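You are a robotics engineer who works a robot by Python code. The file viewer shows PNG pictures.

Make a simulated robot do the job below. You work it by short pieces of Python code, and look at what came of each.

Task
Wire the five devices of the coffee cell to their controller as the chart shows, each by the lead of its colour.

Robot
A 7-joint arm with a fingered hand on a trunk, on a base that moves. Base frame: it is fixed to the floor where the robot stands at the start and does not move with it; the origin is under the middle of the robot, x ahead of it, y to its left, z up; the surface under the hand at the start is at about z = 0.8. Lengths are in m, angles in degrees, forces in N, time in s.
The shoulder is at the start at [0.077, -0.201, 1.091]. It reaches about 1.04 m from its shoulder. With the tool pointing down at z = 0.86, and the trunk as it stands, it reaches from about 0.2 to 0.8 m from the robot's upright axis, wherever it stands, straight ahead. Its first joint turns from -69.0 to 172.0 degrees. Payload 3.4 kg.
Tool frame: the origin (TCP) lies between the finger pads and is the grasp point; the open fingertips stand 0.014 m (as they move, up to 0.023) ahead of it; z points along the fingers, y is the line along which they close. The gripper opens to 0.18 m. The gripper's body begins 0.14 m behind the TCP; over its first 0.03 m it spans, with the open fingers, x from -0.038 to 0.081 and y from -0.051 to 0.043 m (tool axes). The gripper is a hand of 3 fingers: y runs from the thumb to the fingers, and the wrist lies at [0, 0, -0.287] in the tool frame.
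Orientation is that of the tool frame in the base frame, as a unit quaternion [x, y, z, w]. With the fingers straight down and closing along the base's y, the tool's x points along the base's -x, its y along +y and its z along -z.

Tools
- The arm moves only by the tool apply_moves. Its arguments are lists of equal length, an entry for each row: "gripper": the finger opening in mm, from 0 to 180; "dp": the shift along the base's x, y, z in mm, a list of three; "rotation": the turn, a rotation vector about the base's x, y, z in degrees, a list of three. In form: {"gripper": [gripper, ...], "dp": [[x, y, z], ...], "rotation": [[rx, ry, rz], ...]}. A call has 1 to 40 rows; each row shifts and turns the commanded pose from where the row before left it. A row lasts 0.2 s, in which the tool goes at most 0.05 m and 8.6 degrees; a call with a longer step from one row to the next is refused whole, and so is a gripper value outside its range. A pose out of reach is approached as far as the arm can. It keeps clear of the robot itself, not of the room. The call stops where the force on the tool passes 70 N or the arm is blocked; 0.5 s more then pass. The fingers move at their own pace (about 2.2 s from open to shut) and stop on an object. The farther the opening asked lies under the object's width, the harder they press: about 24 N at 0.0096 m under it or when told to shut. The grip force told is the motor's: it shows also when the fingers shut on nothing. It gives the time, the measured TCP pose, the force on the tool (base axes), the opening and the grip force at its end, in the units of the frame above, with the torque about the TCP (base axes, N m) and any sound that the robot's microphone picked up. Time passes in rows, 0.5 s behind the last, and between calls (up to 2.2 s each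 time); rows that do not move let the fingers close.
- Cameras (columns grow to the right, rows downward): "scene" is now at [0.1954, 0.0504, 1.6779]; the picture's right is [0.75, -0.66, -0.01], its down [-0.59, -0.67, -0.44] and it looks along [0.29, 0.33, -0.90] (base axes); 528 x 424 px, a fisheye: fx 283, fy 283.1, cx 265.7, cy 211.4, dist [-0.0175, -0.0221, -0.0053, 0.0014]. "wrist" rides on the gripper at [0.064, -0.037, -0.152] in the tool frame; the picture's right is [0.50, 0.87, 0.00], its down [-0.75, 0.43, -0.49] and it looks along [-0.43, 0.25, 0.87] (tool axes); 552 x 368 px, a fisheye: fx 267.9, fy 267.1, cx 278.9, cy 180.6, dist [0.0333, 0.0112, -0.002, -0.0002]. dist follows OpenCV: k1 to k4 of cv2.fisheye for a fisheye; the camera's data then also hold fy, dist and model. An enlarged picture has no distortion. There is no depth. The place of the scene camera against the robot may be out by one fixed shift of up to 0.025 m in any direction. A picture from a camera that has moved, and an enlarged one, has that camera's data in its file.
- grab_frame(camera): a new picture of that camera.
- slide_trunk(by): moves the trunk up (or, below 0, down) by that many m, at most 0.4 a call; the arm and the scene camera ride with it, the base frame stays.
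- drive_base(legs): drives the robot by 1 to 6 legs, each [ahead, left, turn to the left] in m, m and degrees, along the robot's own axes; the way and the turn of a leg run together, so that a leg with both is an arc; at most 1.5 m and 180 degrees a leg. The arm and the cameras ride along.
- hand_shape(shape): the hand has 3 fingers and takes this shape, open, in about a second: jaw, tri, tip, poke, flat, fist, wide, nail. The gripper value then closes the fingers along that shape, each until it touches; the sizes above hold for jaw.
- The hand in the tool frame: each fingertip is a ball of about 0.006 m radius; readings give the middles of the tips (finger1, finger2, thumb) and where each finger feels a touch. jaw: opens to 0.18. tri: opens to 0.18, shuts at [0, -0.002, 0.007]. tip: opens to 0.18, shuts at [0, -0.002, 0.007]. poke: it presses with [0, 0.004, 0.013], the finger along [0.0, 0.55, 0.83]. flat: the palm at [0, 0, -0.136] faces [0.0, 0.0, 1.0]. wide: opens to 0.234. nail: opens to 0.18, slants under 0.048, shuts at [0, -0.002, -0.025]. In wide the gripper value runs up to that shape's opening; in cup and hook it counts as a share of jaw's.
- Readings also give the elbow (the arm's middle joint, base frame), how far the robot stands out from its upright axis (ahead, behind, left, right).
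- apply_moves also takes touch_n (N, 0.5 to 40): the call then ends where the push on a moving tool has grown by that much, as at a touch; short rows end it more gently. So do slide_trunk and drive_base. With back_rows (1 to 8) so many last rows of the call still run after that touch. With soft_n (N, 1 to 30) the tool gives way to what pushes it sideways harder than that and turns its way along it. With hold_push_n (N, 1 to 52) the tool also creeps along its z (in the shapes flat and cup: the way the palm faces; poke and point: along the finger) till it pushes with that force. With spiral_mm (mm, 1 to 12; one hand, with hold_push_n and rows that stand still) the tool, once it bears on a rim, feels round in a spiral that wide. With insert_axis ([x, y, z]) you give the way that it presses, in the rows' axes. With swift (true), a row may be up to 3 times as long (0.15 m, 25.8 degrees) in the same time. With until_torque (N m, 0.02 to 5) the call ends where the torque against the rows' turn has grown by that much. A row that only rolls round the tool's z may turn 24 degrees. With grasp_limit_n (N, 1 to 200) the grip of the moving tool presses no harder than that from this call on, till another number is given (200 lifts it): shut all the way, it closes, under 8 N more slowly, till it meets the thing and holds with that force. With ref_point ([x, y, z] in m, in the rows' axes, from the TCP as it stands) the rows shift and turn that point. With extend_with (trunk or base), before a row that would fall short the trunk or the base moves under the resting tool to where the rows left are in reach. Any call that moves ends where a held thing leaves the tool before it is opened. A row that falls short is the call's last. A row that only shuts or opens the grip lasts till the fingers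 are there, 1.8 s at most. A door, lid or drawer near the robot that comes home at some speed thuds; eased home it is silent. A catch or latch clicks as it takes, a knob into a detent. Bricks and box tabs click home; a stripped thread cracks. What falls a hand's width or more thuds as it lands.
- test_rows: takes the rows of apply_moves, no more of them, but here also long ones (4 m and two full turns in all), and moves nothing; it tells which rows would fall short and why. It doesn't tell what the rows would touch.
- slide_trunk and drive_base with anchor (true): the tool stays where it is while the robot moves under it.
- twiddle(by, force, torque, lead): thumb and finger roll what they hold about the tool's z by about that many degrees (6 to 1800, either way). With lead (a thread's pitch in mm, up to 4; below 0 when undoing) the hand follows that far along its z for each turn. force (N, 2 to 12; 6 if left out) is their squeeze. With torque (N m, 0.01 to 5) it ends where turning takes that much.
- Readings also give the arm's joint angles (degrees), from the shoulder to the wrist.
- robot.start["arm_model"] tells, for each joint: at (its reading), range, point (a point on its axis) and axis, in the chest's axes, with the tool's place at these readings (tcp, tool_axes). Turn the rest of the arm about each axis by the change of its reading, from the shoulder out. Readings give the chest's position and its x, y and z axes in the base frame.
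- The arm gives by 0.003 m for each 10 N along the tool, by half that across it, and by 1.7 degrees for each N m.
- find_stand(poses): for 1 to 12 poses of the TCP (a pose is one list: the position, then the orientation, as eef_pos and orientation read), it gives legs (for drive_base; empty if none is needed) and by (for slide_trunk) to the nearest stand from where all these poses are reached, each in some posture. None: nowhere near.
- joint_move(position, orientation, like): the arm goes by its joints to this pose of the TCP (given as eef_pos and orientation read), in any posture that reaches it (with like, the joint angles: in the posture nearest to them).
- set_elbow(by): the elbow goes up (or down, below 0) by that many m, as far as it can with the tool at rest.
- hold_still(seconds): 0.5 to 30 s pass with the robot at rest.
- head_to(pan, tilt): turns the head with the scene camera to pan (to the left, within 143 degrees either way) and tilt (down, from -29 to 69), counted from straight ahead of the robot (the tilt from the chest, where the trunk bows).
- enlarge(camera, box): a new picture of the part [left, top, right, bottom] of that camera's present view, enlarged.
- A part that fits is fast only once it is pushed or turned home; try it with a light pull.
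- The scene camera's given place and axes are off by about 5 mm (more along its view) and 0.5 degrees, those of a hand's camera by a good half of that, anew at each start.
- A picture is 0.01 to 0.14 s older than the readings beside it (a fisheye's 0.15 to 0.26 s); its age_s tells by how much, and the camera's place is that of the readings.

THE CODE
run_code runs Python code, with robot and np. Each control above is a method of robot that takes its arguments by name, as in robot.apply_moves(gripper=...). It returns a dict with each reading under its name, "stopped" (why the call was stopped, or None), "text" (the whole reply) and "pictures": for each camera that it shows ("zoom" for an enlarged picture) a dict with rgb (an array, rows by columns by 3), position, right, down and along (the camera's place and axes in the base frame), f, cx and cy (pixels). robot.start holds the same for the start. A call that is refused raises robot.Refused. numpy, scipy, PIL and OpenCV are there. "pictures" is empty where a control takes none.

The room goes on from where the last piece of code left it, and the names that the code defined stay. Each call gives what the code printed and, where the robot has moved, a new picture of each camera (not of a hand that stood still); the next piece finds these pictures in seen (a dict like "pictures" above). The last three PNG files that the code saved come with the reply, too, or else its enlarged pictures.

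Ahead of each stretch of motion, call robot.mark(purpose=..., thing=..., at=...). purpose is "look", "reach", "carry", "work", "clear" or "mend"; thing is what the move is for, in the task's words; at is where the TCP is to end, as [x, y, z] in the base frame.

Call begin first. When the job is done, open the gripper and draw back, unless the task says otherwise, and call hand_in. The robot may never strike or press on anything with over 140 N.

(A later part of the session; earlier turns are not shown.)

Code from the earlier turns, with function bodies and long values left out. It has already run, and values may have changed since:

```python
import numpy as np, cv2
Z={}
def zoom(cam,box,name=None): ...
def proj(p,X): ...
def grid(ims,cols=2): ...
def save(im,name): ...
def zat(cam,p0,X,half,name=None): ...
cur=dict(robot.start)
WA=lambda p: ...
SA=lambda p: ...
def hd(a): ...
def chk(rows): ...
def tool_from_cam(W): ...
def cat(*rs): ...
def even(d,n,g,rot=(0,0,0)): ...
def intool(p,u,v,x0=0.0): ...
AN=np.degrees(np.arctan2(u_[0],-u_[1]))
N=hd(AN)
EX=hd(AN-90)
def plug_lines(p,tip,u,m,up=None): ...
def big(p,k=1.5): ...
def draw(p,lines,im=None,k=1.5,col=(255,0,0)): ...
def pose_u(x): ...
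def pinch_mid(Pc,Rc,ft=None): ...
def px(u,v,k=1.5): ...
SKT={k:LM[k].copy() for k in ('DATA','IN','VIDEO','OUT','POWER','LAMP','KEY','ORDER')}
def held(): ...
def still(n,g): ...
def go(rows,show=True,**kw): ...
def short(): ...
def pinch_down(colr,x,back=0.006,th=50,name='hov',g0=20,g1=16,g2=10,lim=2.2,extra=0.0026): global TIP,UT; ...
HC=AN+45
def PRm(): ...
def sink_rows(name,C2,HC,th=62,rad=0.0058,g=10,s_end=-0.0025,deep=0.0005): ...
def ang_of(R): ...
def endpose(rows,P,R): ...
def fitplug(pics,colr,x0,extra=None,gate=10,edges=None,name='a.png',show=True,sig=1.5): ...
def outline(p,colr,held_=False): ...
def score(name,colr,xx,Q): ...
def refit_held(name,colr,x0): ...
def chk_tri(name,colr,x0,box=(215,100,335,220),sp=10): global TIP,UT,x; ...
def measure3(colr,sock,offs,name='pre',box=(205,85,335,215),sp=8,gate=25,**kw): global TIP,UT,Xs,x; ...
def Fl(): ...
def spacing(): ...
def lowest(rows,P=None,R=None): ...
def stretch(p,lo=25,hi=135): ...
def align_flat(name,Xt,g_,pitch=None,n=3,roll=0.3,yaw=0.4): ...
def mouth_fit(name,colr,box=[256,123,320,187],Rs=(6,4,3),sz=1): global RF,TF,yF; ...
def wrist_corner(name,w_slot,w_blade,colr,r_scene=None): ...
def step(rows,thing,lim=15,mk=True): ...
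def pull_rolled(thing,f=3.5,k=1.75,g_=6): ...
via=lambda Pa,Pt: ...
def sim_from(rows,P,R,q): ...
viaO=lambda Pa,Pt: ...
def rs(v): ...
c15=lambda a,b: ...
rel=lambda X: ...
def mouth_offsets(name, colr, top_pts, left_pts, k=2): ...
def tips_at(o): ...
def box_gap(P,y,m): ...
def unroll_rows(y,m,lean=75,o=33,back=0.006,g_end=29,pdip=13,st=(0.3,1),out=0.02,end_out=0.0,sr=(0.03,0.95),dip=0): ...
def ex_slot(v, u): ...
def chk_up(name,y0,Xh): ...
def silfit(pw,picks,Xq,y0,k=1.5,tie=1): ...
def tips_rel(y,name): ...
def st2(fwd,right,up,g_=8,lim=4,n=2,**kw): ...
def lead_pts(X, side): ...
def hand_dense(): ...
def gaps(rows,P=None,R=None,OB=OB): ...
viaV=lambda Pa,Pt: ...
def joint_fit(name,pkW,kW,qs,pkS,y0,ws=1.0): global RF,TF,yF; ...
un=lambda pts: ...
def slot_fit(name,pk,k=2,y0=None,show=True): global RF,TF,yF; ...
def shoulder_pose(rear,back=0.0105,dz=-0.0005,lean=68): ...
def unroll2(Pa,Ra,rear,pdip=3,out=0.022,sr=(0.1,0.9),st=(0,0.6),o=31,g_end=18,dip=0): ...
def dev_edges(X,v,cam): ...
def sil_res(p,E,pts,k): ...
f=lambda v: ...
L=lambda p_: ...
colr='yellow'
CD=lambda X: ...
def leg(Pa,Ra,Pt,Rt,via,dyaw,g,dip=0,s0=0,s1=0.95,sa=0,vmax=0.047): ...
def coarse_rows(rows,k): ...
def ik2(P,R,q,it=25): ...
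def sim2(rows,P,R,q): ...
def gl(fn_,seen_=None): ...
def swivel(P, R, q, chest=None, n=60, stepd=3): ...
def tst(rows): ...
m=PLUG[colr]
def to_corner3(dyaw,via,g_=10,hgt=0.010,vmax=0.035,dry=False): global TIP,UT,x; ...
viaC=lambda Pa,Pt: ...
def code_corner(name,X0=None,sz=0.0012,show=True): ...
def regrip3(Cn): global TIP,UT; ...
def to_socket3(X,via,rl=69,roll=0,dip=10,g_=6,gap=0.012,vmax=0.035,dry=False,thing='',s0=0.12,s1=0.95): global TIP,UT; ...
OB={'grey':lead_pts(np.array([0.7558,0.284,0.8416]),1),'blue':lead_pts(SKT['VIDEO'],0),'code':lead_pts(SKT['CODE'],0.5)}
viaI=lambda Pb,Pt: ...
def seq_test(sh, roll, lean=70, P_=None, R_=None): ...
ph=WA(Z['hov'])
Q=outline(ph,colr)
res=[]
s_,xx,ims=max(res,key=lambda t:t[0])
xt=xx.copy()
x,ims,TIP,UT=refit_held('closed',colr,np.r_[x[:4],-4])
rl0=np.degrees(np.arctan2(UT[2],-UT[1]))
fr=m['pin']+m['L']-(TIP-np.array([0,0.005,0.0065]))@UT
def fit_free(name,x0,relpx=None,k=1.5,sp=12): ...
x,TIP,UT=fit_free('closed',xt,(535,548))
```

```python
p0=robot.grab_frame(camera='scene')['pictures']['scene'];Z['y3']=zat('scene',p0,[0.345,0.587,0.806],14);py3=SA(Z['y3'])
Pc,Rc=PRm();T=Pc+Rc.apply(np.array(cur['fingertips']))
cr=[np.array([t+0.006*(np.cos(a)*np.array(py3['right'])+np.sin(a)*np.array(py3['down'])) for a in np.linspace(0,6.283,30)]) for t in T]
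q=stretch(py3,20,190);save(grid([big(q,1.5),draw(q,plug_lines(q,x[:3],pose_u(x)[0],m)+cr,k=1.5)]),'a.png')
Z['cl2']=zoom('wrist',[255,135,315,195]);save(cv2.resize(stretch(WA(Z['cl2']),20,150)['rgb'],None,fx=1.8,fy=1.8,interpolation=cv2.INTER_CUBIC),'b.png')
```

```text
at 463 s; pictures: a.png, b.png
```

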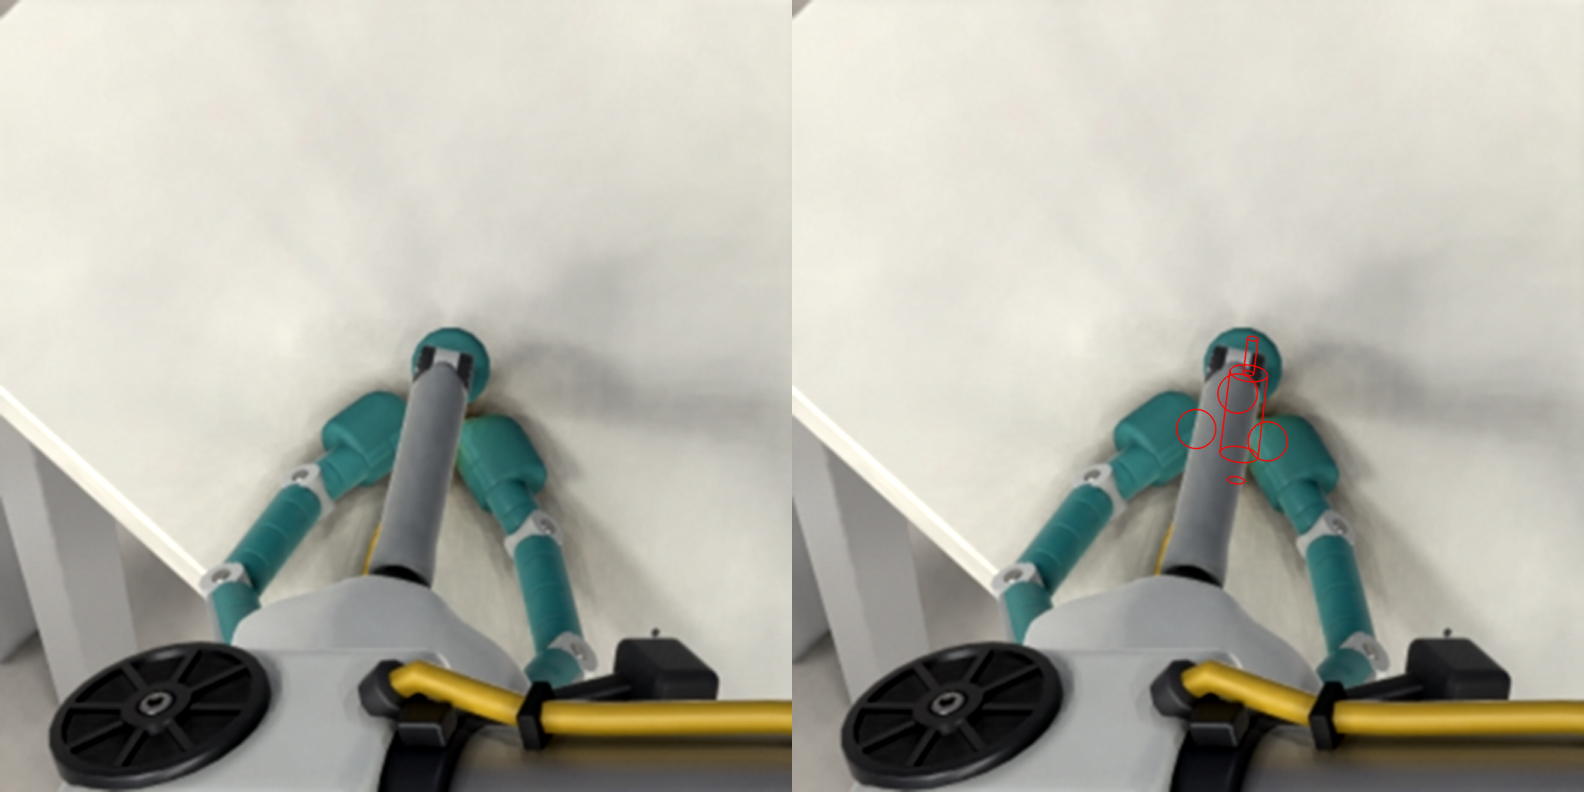

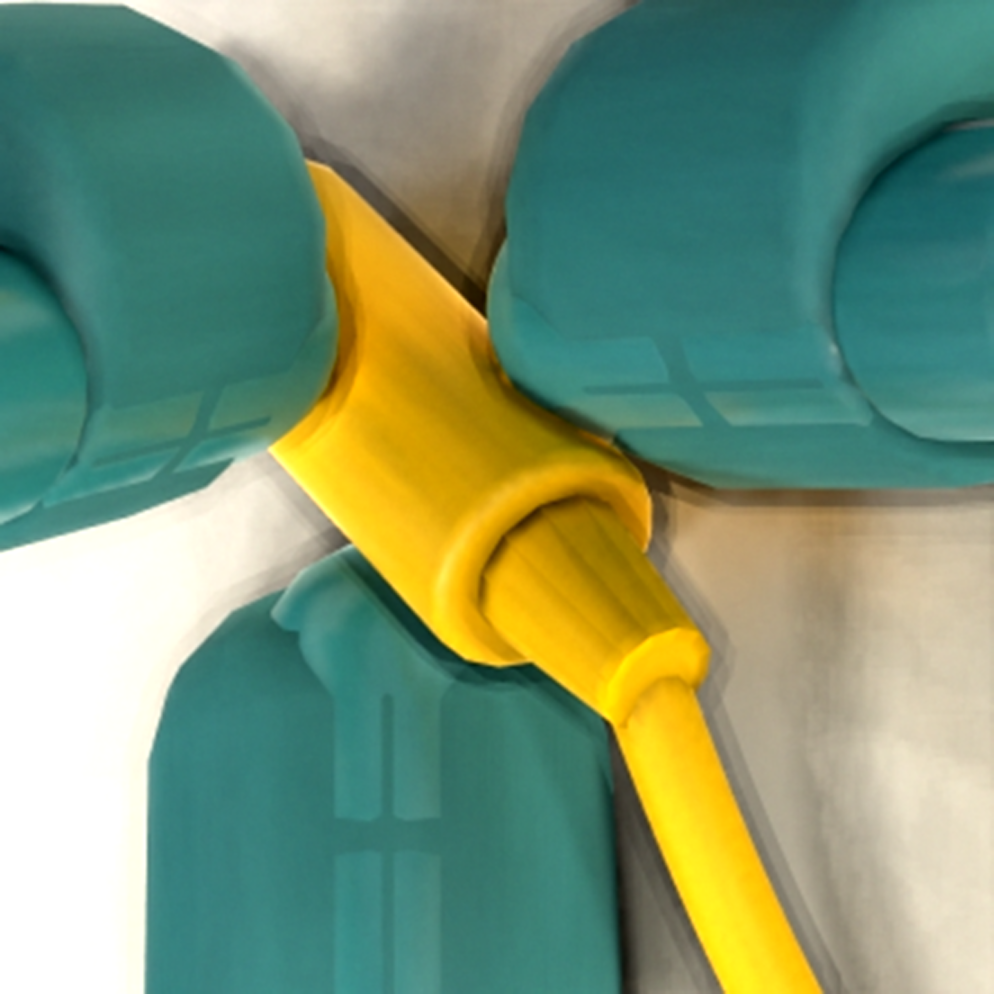

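```python
for nm,uv,x0_,fm_ in (('first',(508,505),0.0003,(3.85,7.0)),('second',(477,491),-0.00055,(4.6,6.7))):
    for dx in (0,0.001):
        r_=intool(Z['closed'],*px(*uv,1.5),x0_+dx)*1000;dd=np.array(fm_)-r_[1:];th_=np.radians(50)
        print(nm,dx,'fingers ahead of the rear',round(-dd[0]*np.cos(th_)+dd[1]*np.sin(th_),1),'above',round(-dd[0]*np.sin(th_)-dd[1]*np.cos(th_),1))
```

```text
first 0 fingers ahead of the rear 6.8 above 3.2
first 0.001 fingers ahead of the rear 8.1 above 1.1
second 0 fingers ahead of the rear 3.2 above 1.8
second 0.001 fingers ahead of the rear 4.5 above -0.3
at 463 s; pictures: none, as the robot has not moved
```

```python
hh=hd(ang_of(PRm()[1])[0])
robot.mark(purpose="mend",thing="second plug of the yellow lead: pinch farther from its rear",at=list(PRm()[0]+hh*0.004))
go(cat(even([0,0,0.0008],1,16),even(hh*0.004+[0,0,0.0004],1,16),even([0,0,-0.0012],1,15),still(2,10)),False,grasp_limit_n=2.2);short()
Z['closed']=zoom('wrist',[225,105,335,215]);x,TIP,UT=fit_free('closed',np.r_[x[:3],37,-3],None,sp=4)
```

```text
t 465.2 P [0.3323, 0.5789, 0.815] F [-0.7, -0.3, 0.5] open 0.0142 grip 2.7 tips [[10.5, 4.5, 7.1], [-10.4, 5.3, 6.8], [-1.0, -10.8, 5.7]] ['mean force: [-0.36, -0.21, 1.03]', 'touch: [[0.0057, 0.0046, 0.0077], [-0.0076, 0.0051, 0.008], -]'] 
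fit [ 0.3609  0.6006  0.8096 38.0307 -0.2429] sd [0.0006 0.0008 0.0018 1.2904 2.8296] n [172] extra [-0.8  0.7 -0.8]
rel lean 50.4 pinch from rear 6.4 above axis -2.5 score 168
at 465 s; pictures: scene, wrist, a.png
```

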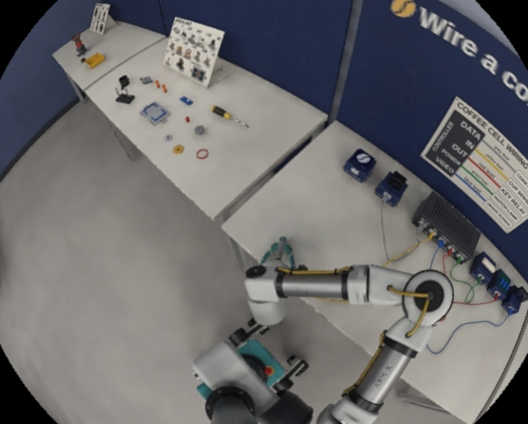

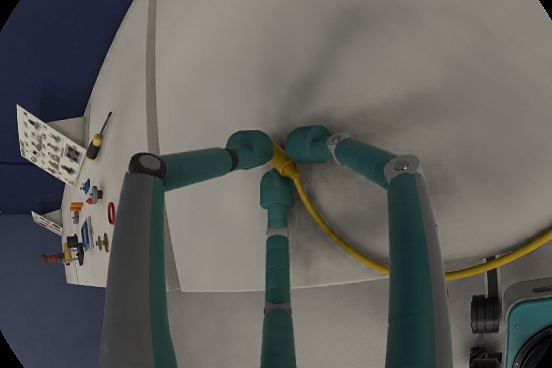

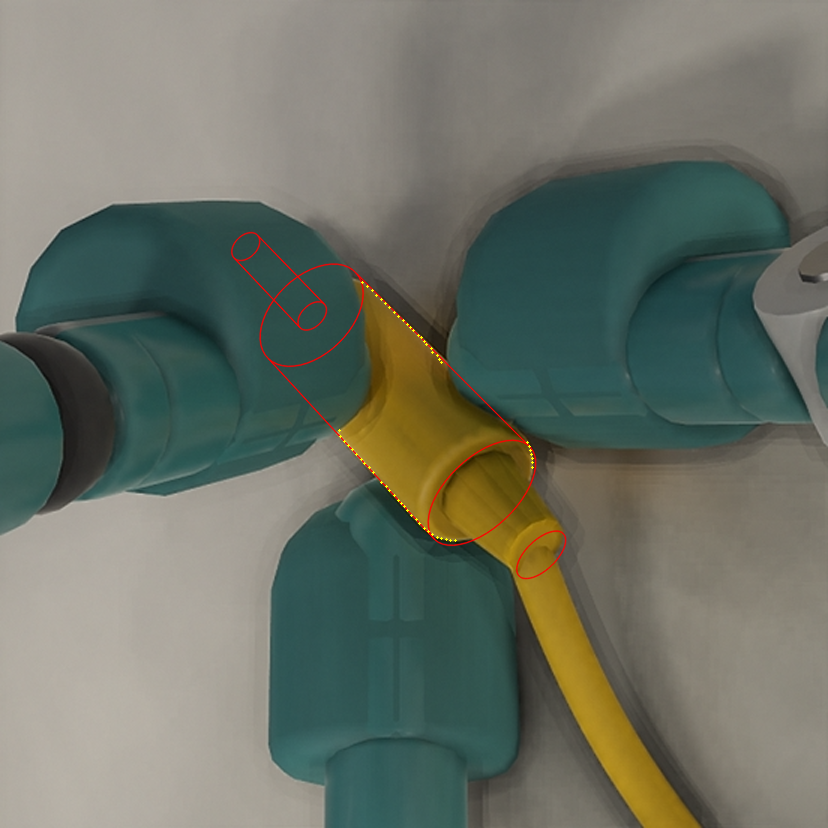

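```python
robot.mark(purpose="mend",thing="second plug of the yellow lead: pinch farther from its rear",at=list(PRm()[0]+hh*0.0045))
go(cat(even([0,0,0.001],1,19),even([0,0,0.0015],1,21),still(1,21),even(hh*0.0045,1,21),even([0,0,-0.0025],2,16),still(2,10)),False,grasp_limit_n=2.2);short()
Z['closed']=zoom('wrist',[225,105,335,215]);x,TIP,UT=fit_free('closed',np.r_[x[:3],37,-3],None,sp=4)
```

```text
t 472.0 P [0.3362, 0.5827, 0.8157] F [-0.9, 0.2, 1.1] open 0.0158 grip 2.3 tips [[11.1, 5.1, 6.3], [-11.5, 4.9, 5.9], [-1.0, -10.8, 5.7]] ['mean force: [-0.17, 0.3, 0.4]', 'touch: [[0.006, 0.0042, 0.0058], [-0.0058, 0.0034, 0.0071], -]'] 
fit [ 0.3601  0.6017  0.8066 40.4366 -2.1253] sd [0.0005 0.0006 0.001  0.8018 1.7645] n [205] extra [-0.9  0.2 -2. ]
rel lean 52.3 pinch from rear 9.4 above axis -0.9 score 192
at 472 s; pictures: scene, wrist, a.png
```

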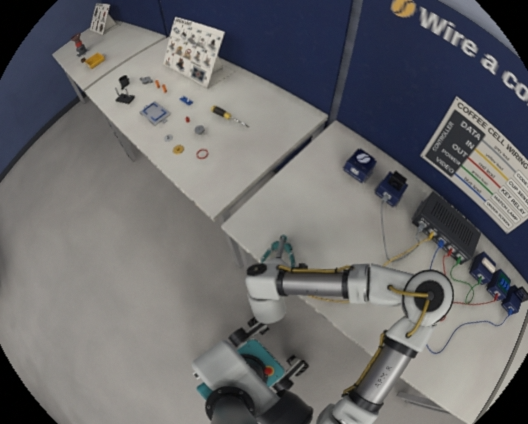

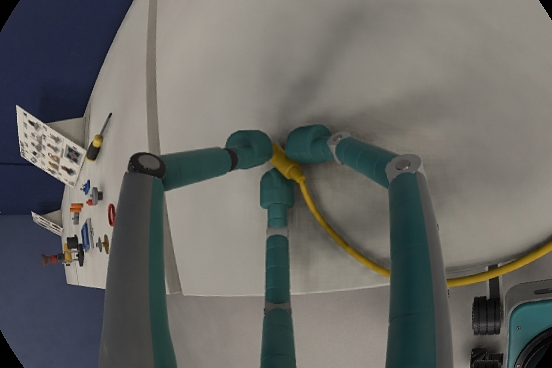

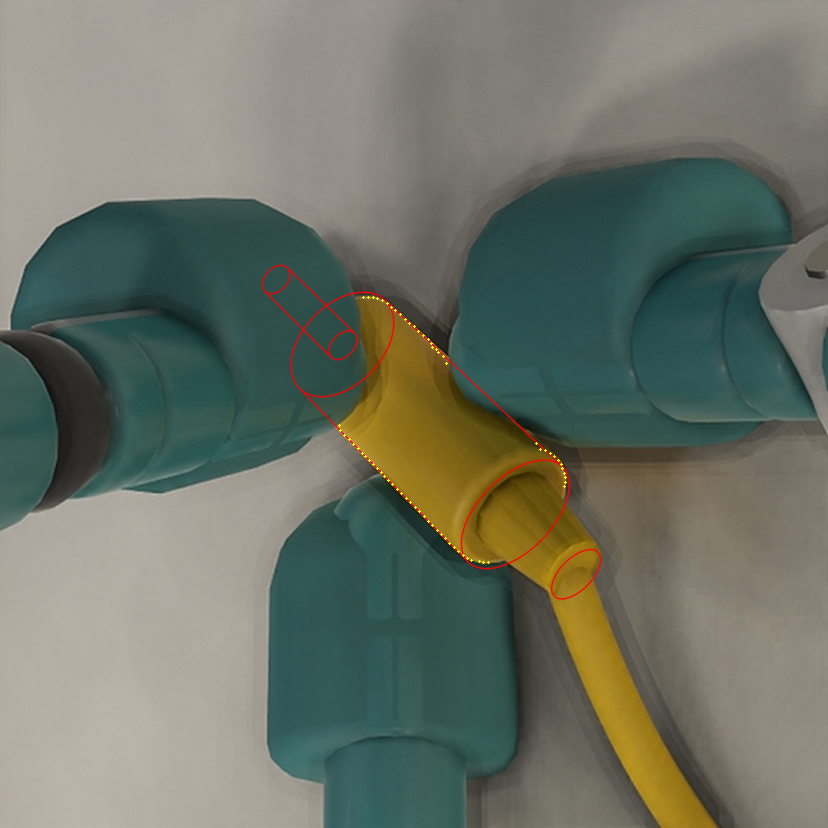

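```python
C3=np.array([0.7425,0.4105,0.8618])
print(to_corner3(14,viaC))
CN=code_corner('corw');print(CN)
Pc,Rc=tool_from_cam(Z['corw']);M=Pc+Rc.apply([0,0.004,0.0065]);print(np.round([(M-CN)@hd(HC)*1000,(M-CN)@hd(HC+90)*1000,(M-CN)[2]*1000],1))
```

```text
18 rows: every row is in reach
 t 476.5 P [0.7385, 0.4063, 0.8839] F [-1.0, -0.1, 0.8] open 0.0156 grip 2.4 tips [[11.1, 5.1, 6.3], [-10.6, 5.4, 7.4], [-1.0, -10.8, 5.7]] ['touch: [[0.0057, 0.0057, 0.0062], [-0.006, 0.0041, 0.007], -]'] 
[112.0, 26.1, -115.0, 73.7, -67.1, 22.0, -8.8]
fit [ 0.7619  0.4305  0.8775 46.3236  2.5202] sd [0.0003 0.0006 0.001  0.845  1.8334] n [146] extra [-0.8  0.3  0.2 -0.7]
 TIP [  0.7968 -14.4131  30.2856] rel lean 49.5 pinch behind tip 30.6 above axis 0.3 lat -0.6
ok
reader shift fwd,right,up [-1.19  0.72  1.83] {(1, 1, 1): 14, (1, -1, -1): 4, (2, 1, -1): 22, (2, -1, 1): 13} rms px 0.76 sd [0.22 0.32 0.38]
[0.7418 0.4103 0.863 ]
[-1.6  0.1 14.6]
at 477 s; pictures: scene, wrist, a.png, b.png
```

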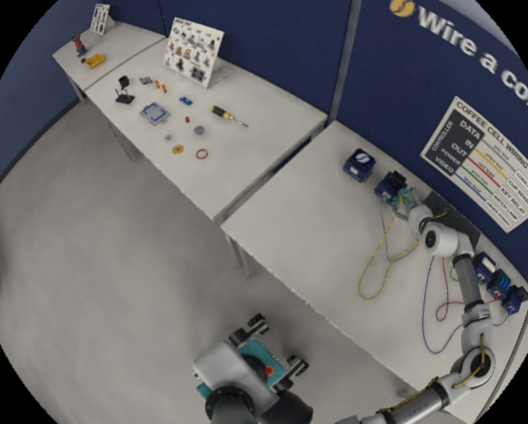

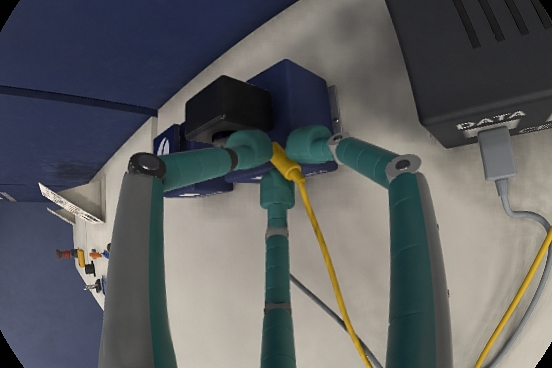

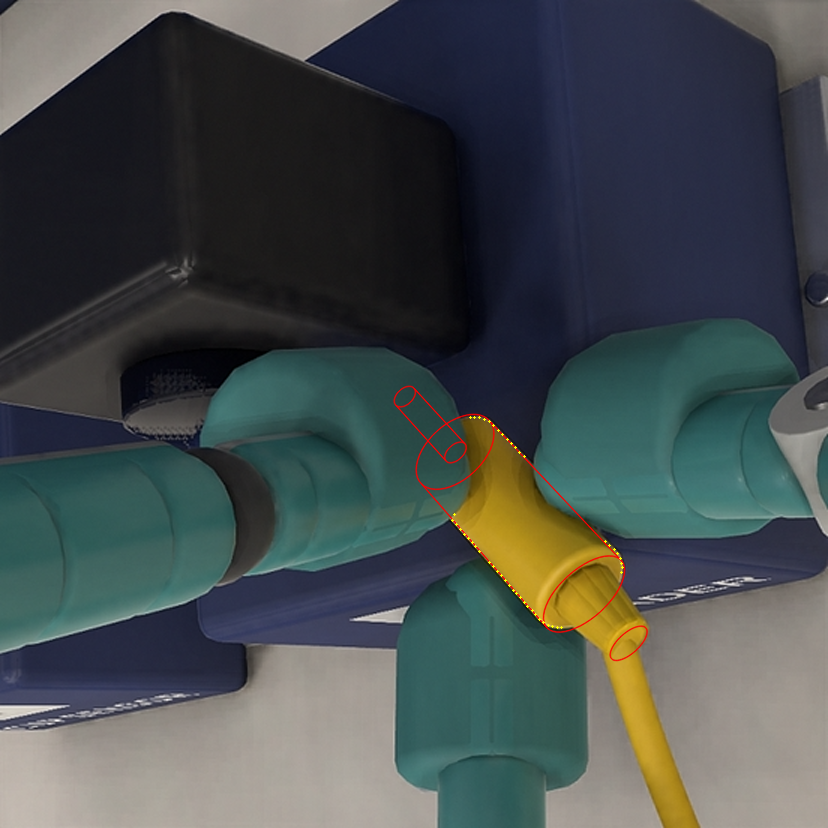

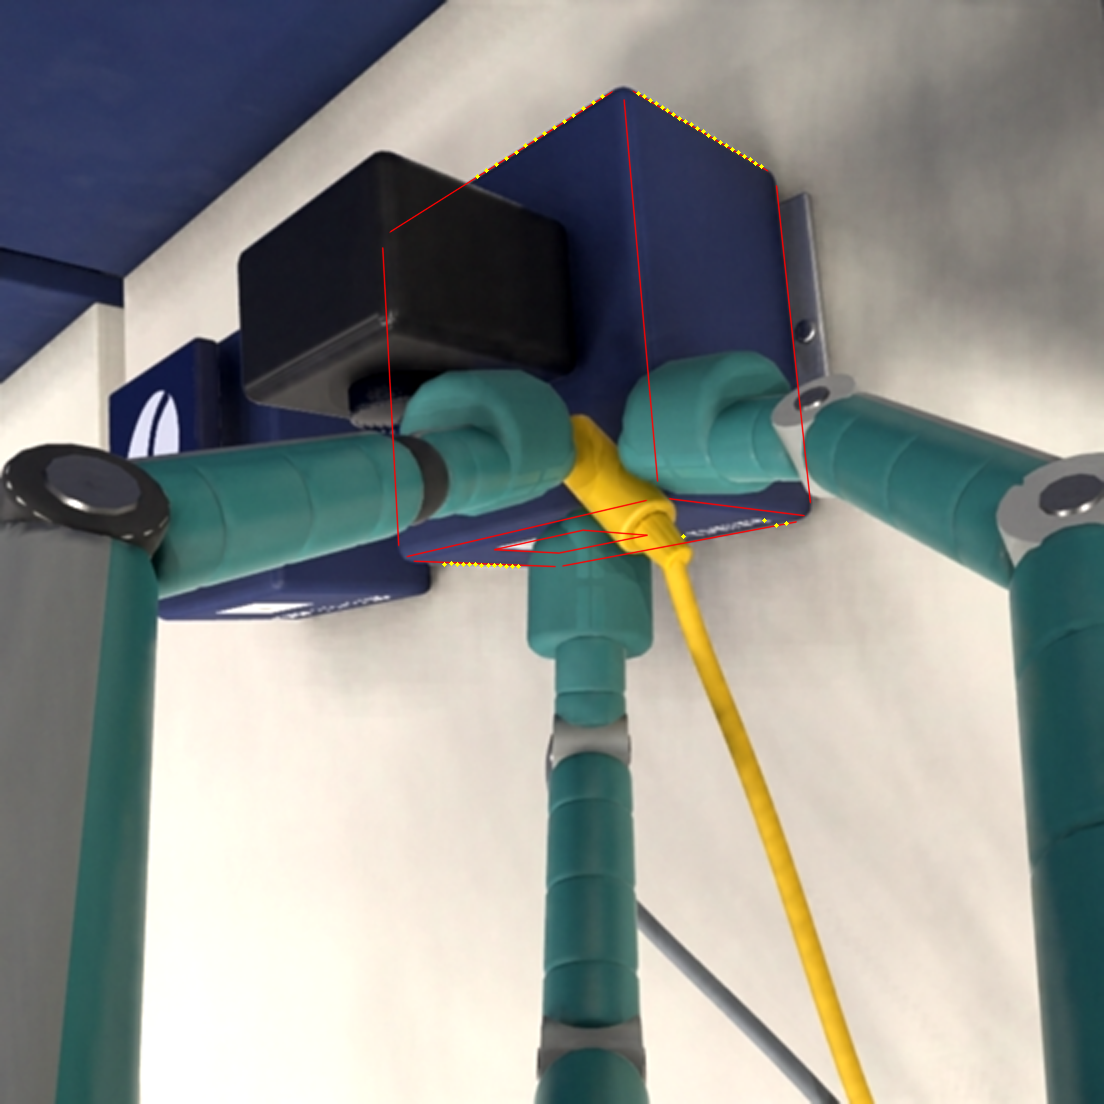

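```python
def regrip3(Cn,deep=0.002):
    global TIP,UT
    bt=(TIP-np.array([0,0.005,0.0065]))@UT
    rows=sink_rows('cor',Cn,HC,s_end=-0.0007,deep=deep)
    if not chk(rows): return 0
    robot.mark(purpose="work",thing=f"{colr} plug: deepen the grip on the code reader's corner",at=list(endpose(rows,*PRm())[0]))
    go(rows,False);short()
    Z['corw2']=zoom('wrist',[140,50,400,310]);C_=code_corner('corw2')
    Pc,Rc=tool_from_cam(Z['corw2']);M=Pc+Rc.apply([0,0.004,0.0065]);print('fingers vs corner: along, left, up',np.round([(M-C_)@hd(HC)*1000,(M-C_)@hd(HC+90)*1000,(M-C_)[2]*1000],1),'spacing',round(spacing(),1))
    return chk_tri('cor3n',colr,np.r_[C_+hd(HC)*bt+[0,0,0.0058],HC-2,2])
rl=regrip3(CN,0.0034);print(rl,np.round(Fl(),1),cur['joint angles'])
```

```text
step1 [ 1.3744  2.1552 -6.7461] step2 [-1.3788 -2.097  -9.3151]
7 rows: every row is in reach
 t 478.5 P [0.7402, 0.4077, 0.8689] F [-0.1, -0.3, 1.7] open 0.0139 grip 2.3 tips [[10.8, 5.3, 6.8], [-9.9, 4.3, 6.3], [0.3, -10.8, 6.8]] ['touch: [[0.006, 0.003, 0.0059], [-0.0053, 0.0026, 0.0063], [0.0007, -0.0083, 0.0087]]'] 
reader shift fwd,right,up [-0.4   3.04  0.55] {(1, 1, 1): 15, (1, -1, -1): 3, (2, 1, -1): 22, (2, -1, 1): 6} rms px 0.18 sd [0.25 0.36 0.31]
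fingers vs corner: along, left, up [-0.   1.6  1.3] spacing 15.6
fit [ 0.7609  0.4304  0.8685 51.0267  2.2014] sd [0.0004 0.0008 0.0007 0.7755 1.4087] n [192] extra [-1.   0.  -0.4 -1.6]
 TIP [  1.6825 -14.3356  29.3684] rel lean 59.9 fingers behind tip 29.3 above axis -5.1
59.89409574096467 [-0.1  0.3  1.7] [98.5, 31.5, -103.3, 75.3, -63.3, 14.8, -28.3]
at 478 s; pictures: scene, wrist, b.png, a.png
```

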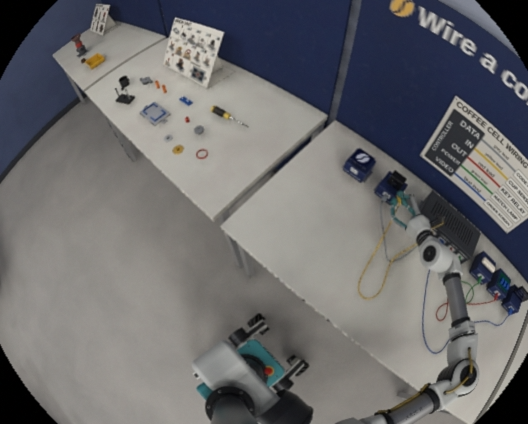

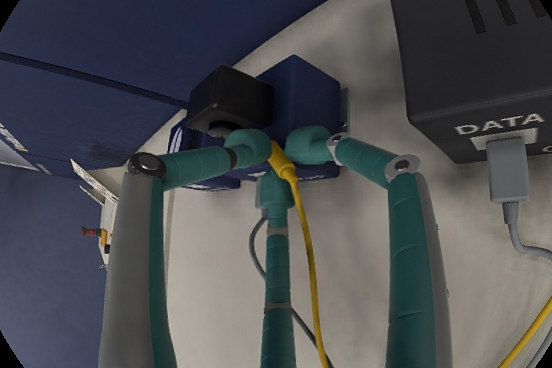

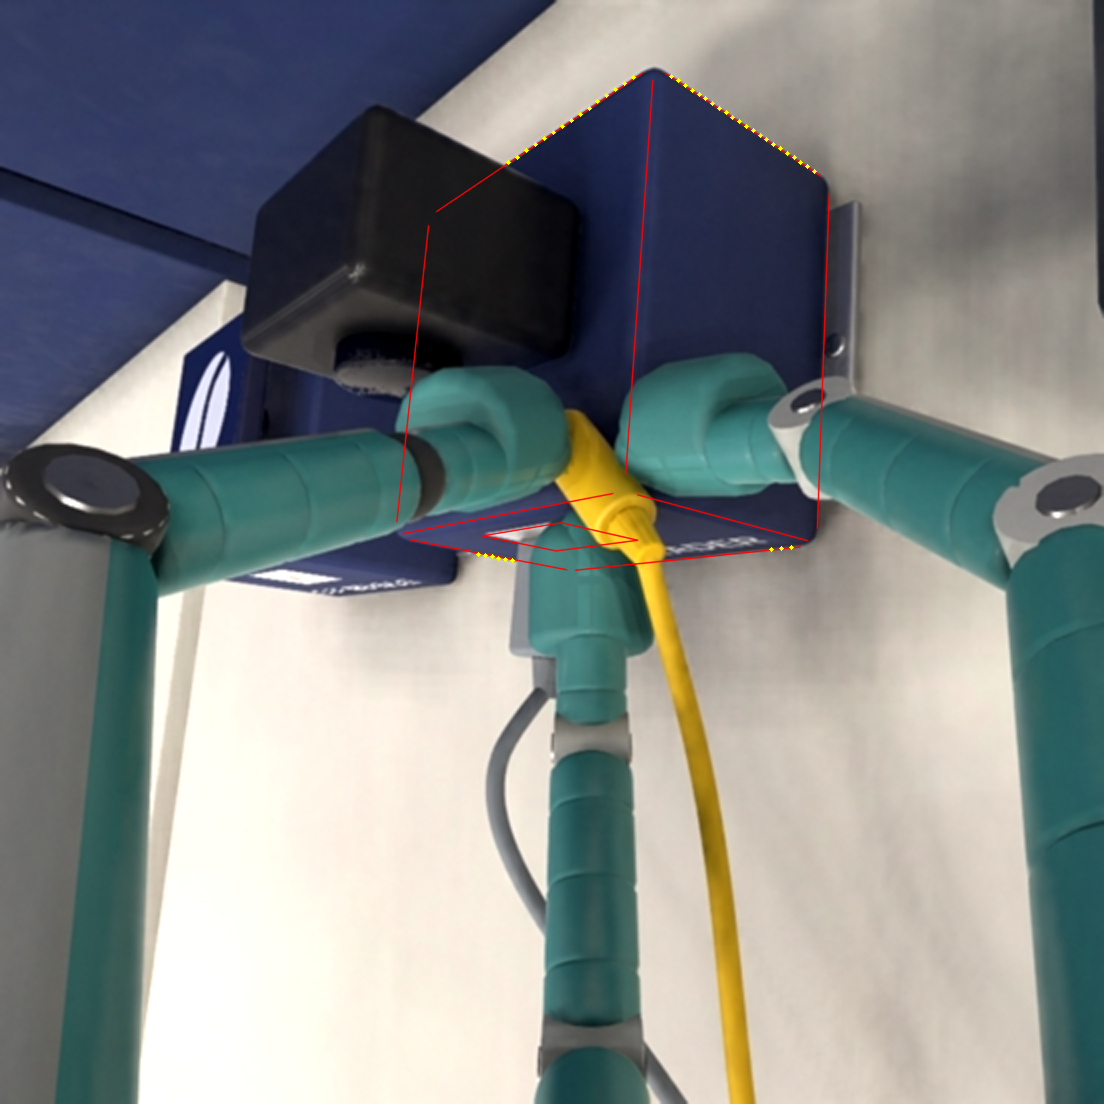

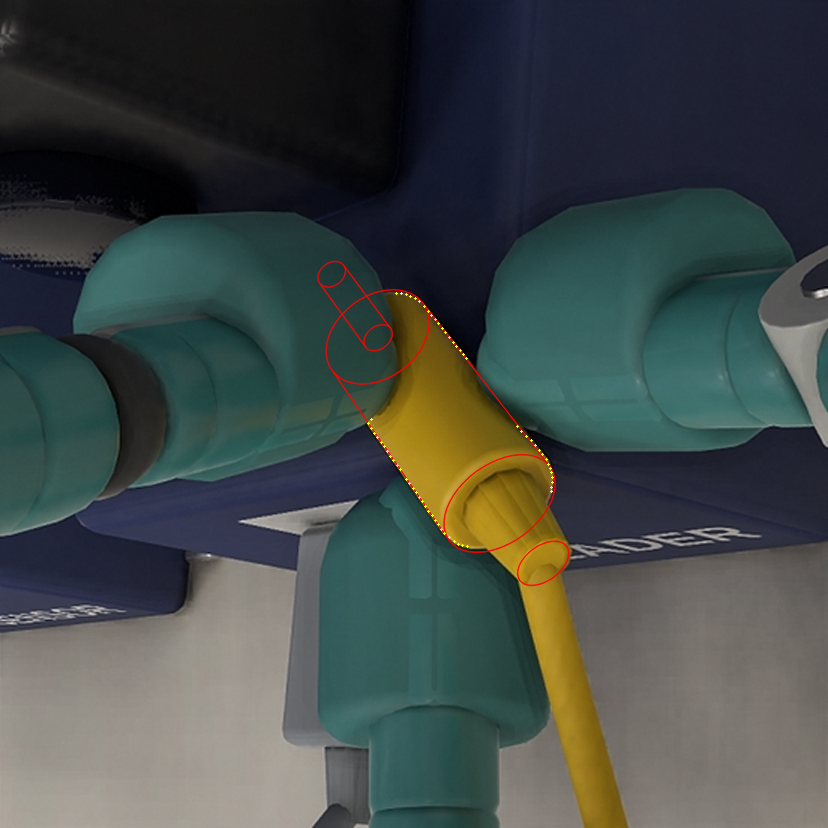

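```python
print(SKT, N, EX, AN)
print({k:v for k,v in cur.items() if k not in('pictures','text')})
a=robot.grab_frame(camera='scene');b=robot.grab_frame(camera='wrist')
from PIL import Image
Image.fromarray(a['pictures']['scene']['rgb']).resize((1056,848)).save('s.png');Image.fromarray(b['pictures']['wrist']['rgb']).resize((1104,736)).save('w.png')
```

```text
{'DATA': array([0.7555, 0.288 , 0.8406]), 'IN': array([0.761 , 0.2343, 0.8417]), 'VIDEO': array([0.7659, 0.1851, 0.8417]), 'OUT': array([0.7712, 0.134 , 0.8417]), 'POWER': array([0.7762, 0.0848, 0.8417]), 'LAMP': array([ 0.7895, -0.0442,  0.8417]), 'KEY': array([ 0.8032, -0.1626,  0.8415]), 'ORDER': array([ 0.8165, -0.282 ,  0.8419]), 'CODE': array([0.7378, 0.4548, 0.8418]), 'CUP': array([0.719 , 0.6038, 0.8424])} [0.9949 0.1007 0.    ] [ 0.1007 -0.9949  0.    ] 5.779127148491602
{'stopped': None, 'clock': 478.5, 'eef_pos': [0.7402, 0.4077, 0.8689], 'orientation': [0.808, -0.285, 0.175, -0.485], 'ft_force': [-0.1, -0.3, 1.7], 'moment': [0.01, -0.04, 0.0], 'opening': 0.0139, 'grasp_force': 2.3, 'shape': 'tip', 'fingertips': [[0.0108, 0.0053, 0.0068], [-0.0099, 0.0043, 0.0063], [0.0003, -0.0108, 0.0068]], 'touch': [[0.006, 0.003, 0.0059], [-0.0053, 0.0026, 0.0063], [0.0007, -0.0083, 0.0087]], 'joint angles': [98.5, 31.5, -103.3, 75.3, -63.3, 14.8, -28.3], 'elbow': [0.3399, -0.0483, 1.0676], "joints allow a turn about the tool's z of": [360.0, -150.0], 'trunk travel left (down, up)': [-0.201, 0.342], 'robot x, y, heading': [-0.0808, 0.3307, -0.3], 'stands out': [0.84, 0.273, 0.253, 0.46], 'chest position': [-0.0181, 0.3243, 1.0951], 'chest axes': [[0.9809, -0.0025, -0.1947], [0.0033, 1.0, 0.0037], [0.1947, -0.0042, 0.9809]], 'head pan, tilt': [48.8, 63.9]}
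at 478 s; pictures: s.png, w.png
```

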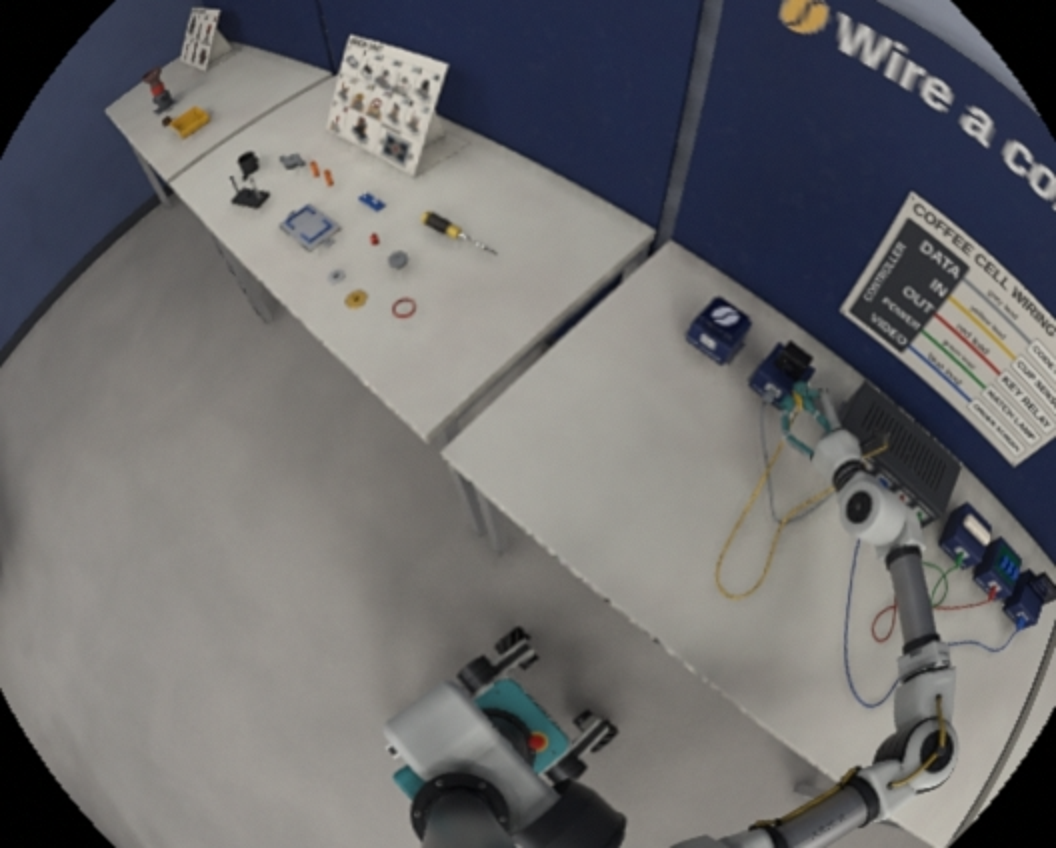

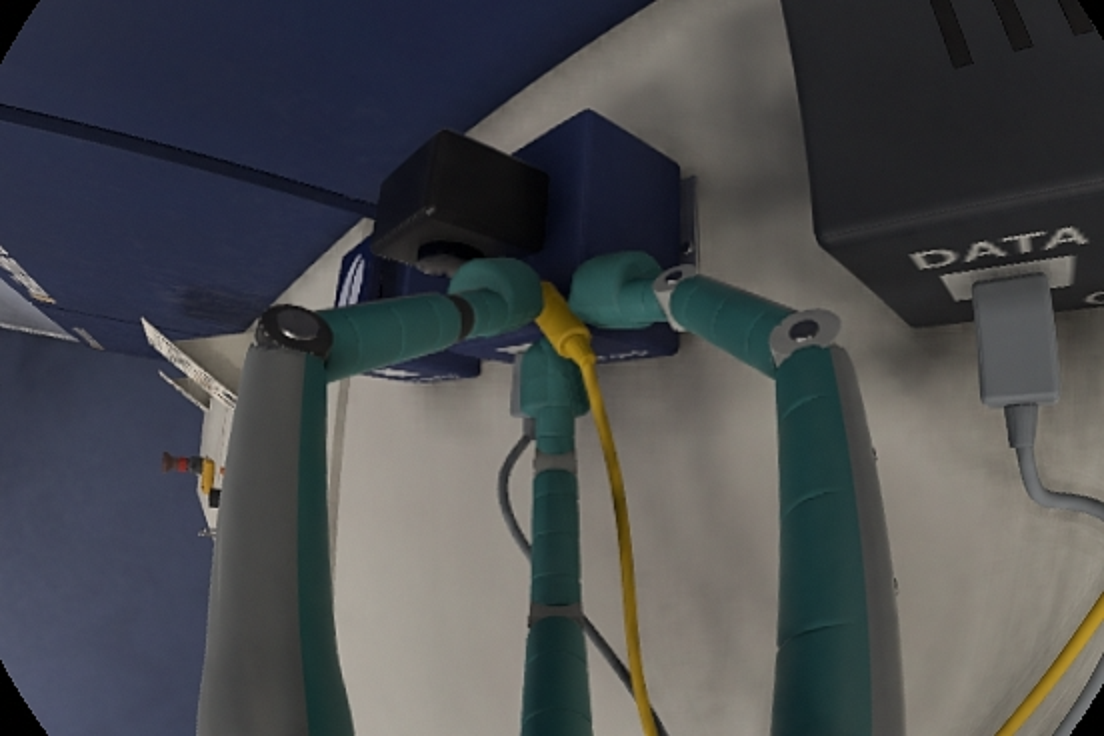

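```python
print(OB.keys(), {k:np.round(v[[0,-1]],3).tolist() for k,v in OB.items()})
for rl in (66,69):
  for nm,via in {'a':lambda Pb,Pt:[Pb-hd(HC)*0.06+[0,0,0.03],Pt-N*0.06+[0,-0.05,0.05]],
               'b':lambda Pb,Pt:[Pb-hd(HC)*0.03-N*0.03+[0,0,0.035],Pt-N*0.06+[0,-0.03,0.05]]}.items():
    rows=to_socket3(SKT['CUP'],via,rl=rl,roll=0,dip=8,dry=True)
    print(nm,rl,gaps(rows,OB=OB),np.round(lowest(rows).min(1)*1000))
```

```text
dict_keys(['grey', 'blue', 'code']) {'grey': [[0.756, 0.284, 0.842], [0.639, 0.244, 0.802]], 'blue': [[0.766, 0.185, 0.842], [0.647, 0.173, 0.802]], 'code': [[0.738, 0.455, 0.842], [0.62, 0.429, 0.802]]}
16 rows: every row is in reach
[[ 21.  15.   3.  -8. -23. -34. -39. -41. -36. -27. -18. -12. -12.]
 [178. 183. 184. 177. 154. 125.  94.  64.  35.  16.   5.   0.   0.]
 [ 30.  34.  39.  42.  42.  41.  36.  30.  21.  12.   4.  -0.  -0.]]
a 66 {'grey': (np.float64(36.0), 0, np.float64(271.8)), 'blue': (np.float64(118.6), 1, np.float64(363.5)), 'code': (np.float64(31.7), 0, np.float64(106.9))} [59. 63. 69. 73. 76. 74. 69. 61. 50. 39. 31. 27. 27.]
16 rows: every row is in reach
[[ 21.  15.   2. -10. -25. -35. -40. -42. -37. -27. -18. -12. -12.]
 [178. 180. 177. 168. 144. 115.  86.  56.  29.  12.   3.   0.   0.]
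 [ 30.  34.  40.  43.  45.  43.  39.  33.  23.  13.   5.  -0.  -0.]]
b 66 {'grey': (np.float64(36.0), 0, np.float64(271.8)), 'blue': (np.float64(120.6), 0, np.float64(363.5)), 'code': (np.float64(31.7), 0, np.float64(106.9))} [59. 63. 70. 75. 78. 76. 72. 64. 52. 40. 31. 27. 27.]
16 rows: every row is in reach
[[ 21.  15.   3.  -9. -24. -34. -40. -41. -36. -27. -18. -12. -12.]
 [178. 183. 184. 177. 153. 124.  94.  63.  35.  16.   5.   0.   0.]
 [ 28.  32.  38.  40.  41.  40.  36.  30.  21.  12.   4.   0.   0.]]
a 69 {'grey': (np.float64(36.0), 0, np.float64(271.5)), 'blue': (np.float64(118.6), 1, np.float64(363.0)), 'code': (np.float64(31.7), 0, np.float64(106.1))} [59. 63. 69. 73. 75. 73. 68. 61. 50. 39. 31. 26. 26.]
16 rows: every row is in reach
[[ 21.  14.   2. -10. -25. -35. -41. -42. -37. -27. -18. -12. -12.]
 [178. 180. 177. 167. 143. 114.  85.  56.  28.  11.   3.   0.   0.]
 [ 28.  33.  39.  42.  44.  42.  38.  32.  22.  13.   5.   0.   0.]]
b 69 {'grey': (np.float64(36.0), 0, np.float64(271.5)), 'blue': (np.float64(120.6), 0, np.float64(363.0)), 'code': (np.float64(31.7), 0, np.float64(106.1))} [59. 63. 70. 75. 78. 76. 71. 63. 51. 40. 31. 26. 26.]
at 478 s; pictures: scene, wrist
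```

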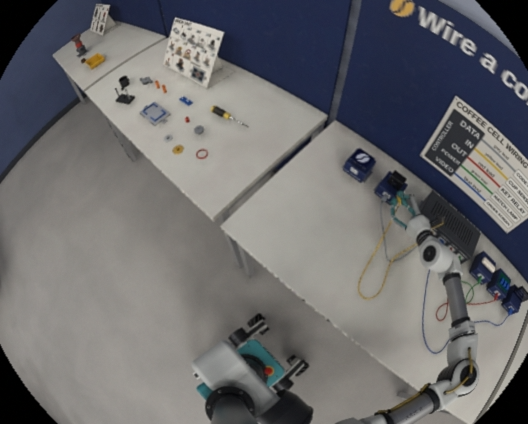

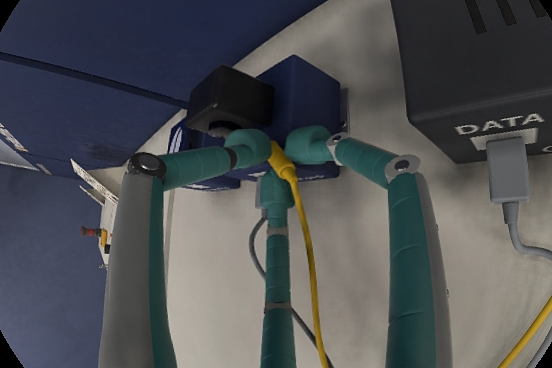

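```python
thing="yellow plug to the CUP SENSOR socket"
robot.mark(purpose="carry",thing=thing,at=list(SKT['CUP']-N*0.04))
go(cat(even([0,0,0.0015],1,6),still(1,6)),False,grasp_limit_n=4.5);short();print(spacing())
print(chk_tri('cor4n',colr,x))
```

```text
t 479.2 P [0.74, 0.4077, 0.8691] F [-0.4, 0.3, 1.1] open 0.0138 grip 2.9 tips [[10.0, 4.5, 6.8], [-9.4, 4.3, 6.7], [0.2, -11.8, 5.7]] ['touch: [[0.0051, 0.0028, 0.0059], [-0.0061, 0.003, 0.0067], [-0.0003, -0.0079, 0.0095]]'] 
16.2
fit [ 0.7608  0.4301  0.8686 50.8602  1.9462] sd [0.0004 0.0008 0.0007 0.7634 1.3951] n [176] extra [-1.3  0.  -0.3 -0.6]
 TIP [  1.9598 -14.216   29.2381] rel lean 60.1 fingers behind tip 28.8 above axis -4.9
60.07340034023625
at 479 s; pictures: scene, wrist, a.png
```

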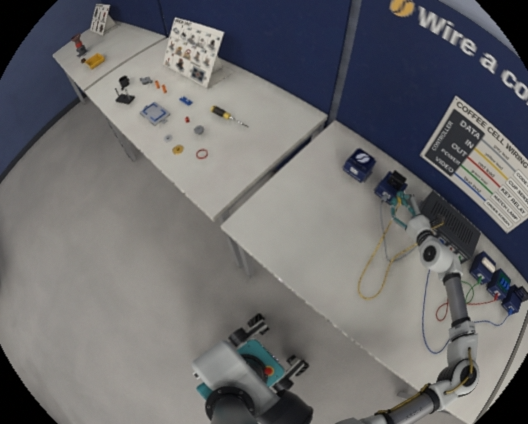

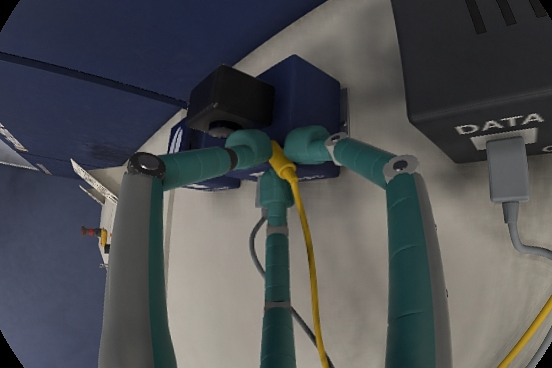

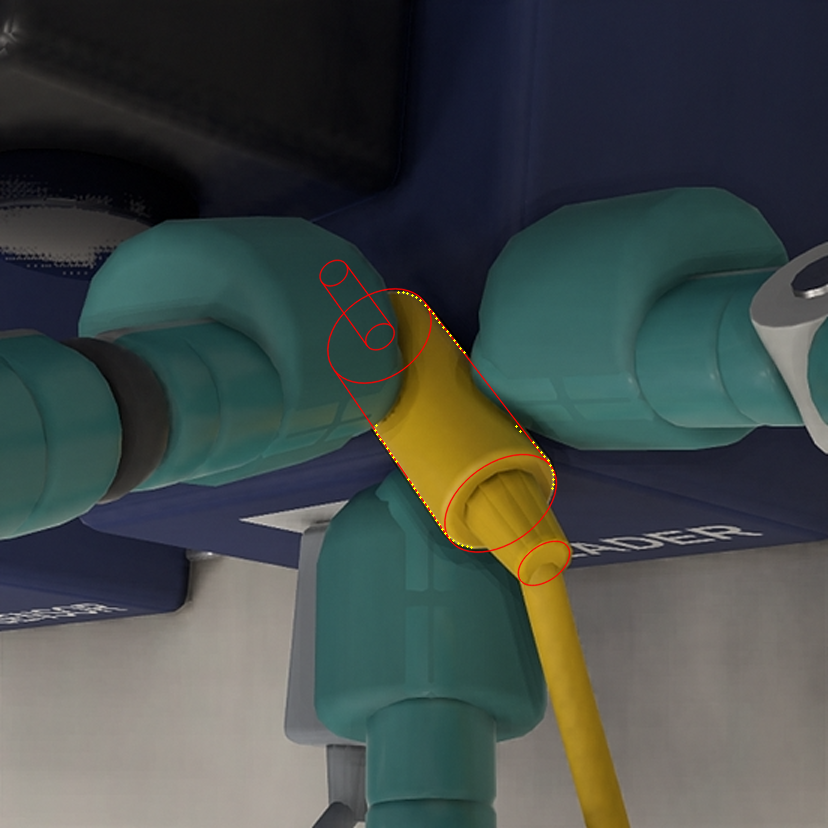

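```python
via=lambda Pb,Pt:[Pb-hd(HC)*0.06+[0,0,0.03],Pt-N*0.06+[0,-0.05,0.05]]
s=to_socket3(SKT['CUP'],via,rl=68,roll=0,dip=8,thing=thing);print(s,spacing())
if s=='ok': d=measure3(colr,'CUP',(0,),name='pre')
```

```text
16 rows: every row is in reach
 t 483.4 P [0.6754, 0.6002, 0.8432] F [-0.7, 0.1, 0.4] open 0.0139 grip 3.1 tips [[10.2, 3.9, 5.9], [-10.3, 4.0, 5.9], [-0.3, -10.4, 5.5]] ['touch: [[0.0063, 0.0018, 0.0061], [-0.0059, 0.0022, 0.006], [0.0002, -0.0057, 0.0087]]'] 
[102.2, -13.3, -104.2, 72.2, -154.9, 74.8, 98.7]
ok 14.35
fit [ 0.7077  0.6012  0.8392  6.1624 -4.2554] sd [0.0009 0.0004 0.0006 0.6932 1.0537] n [157] extra [-1.1  0.  -0.6 -0.4]
 TIP [ 1.3241 -8.5497 32.6657] rel lean 72.3 fingers behind tip 29.3 above axis -3.8
socket [0.7191 0.601  0.8403] n 0.776 spacing 1.0 rot [ 0.01 -0.03 -0.06] pts [[15, 0, 9, 11]] med mm 0.008
to go: fwd,right,up [11.32  1.33  1.06] yaw err 0.4 pitch -4.3
at 483 s; pictures: scene, wrist, a.png
```

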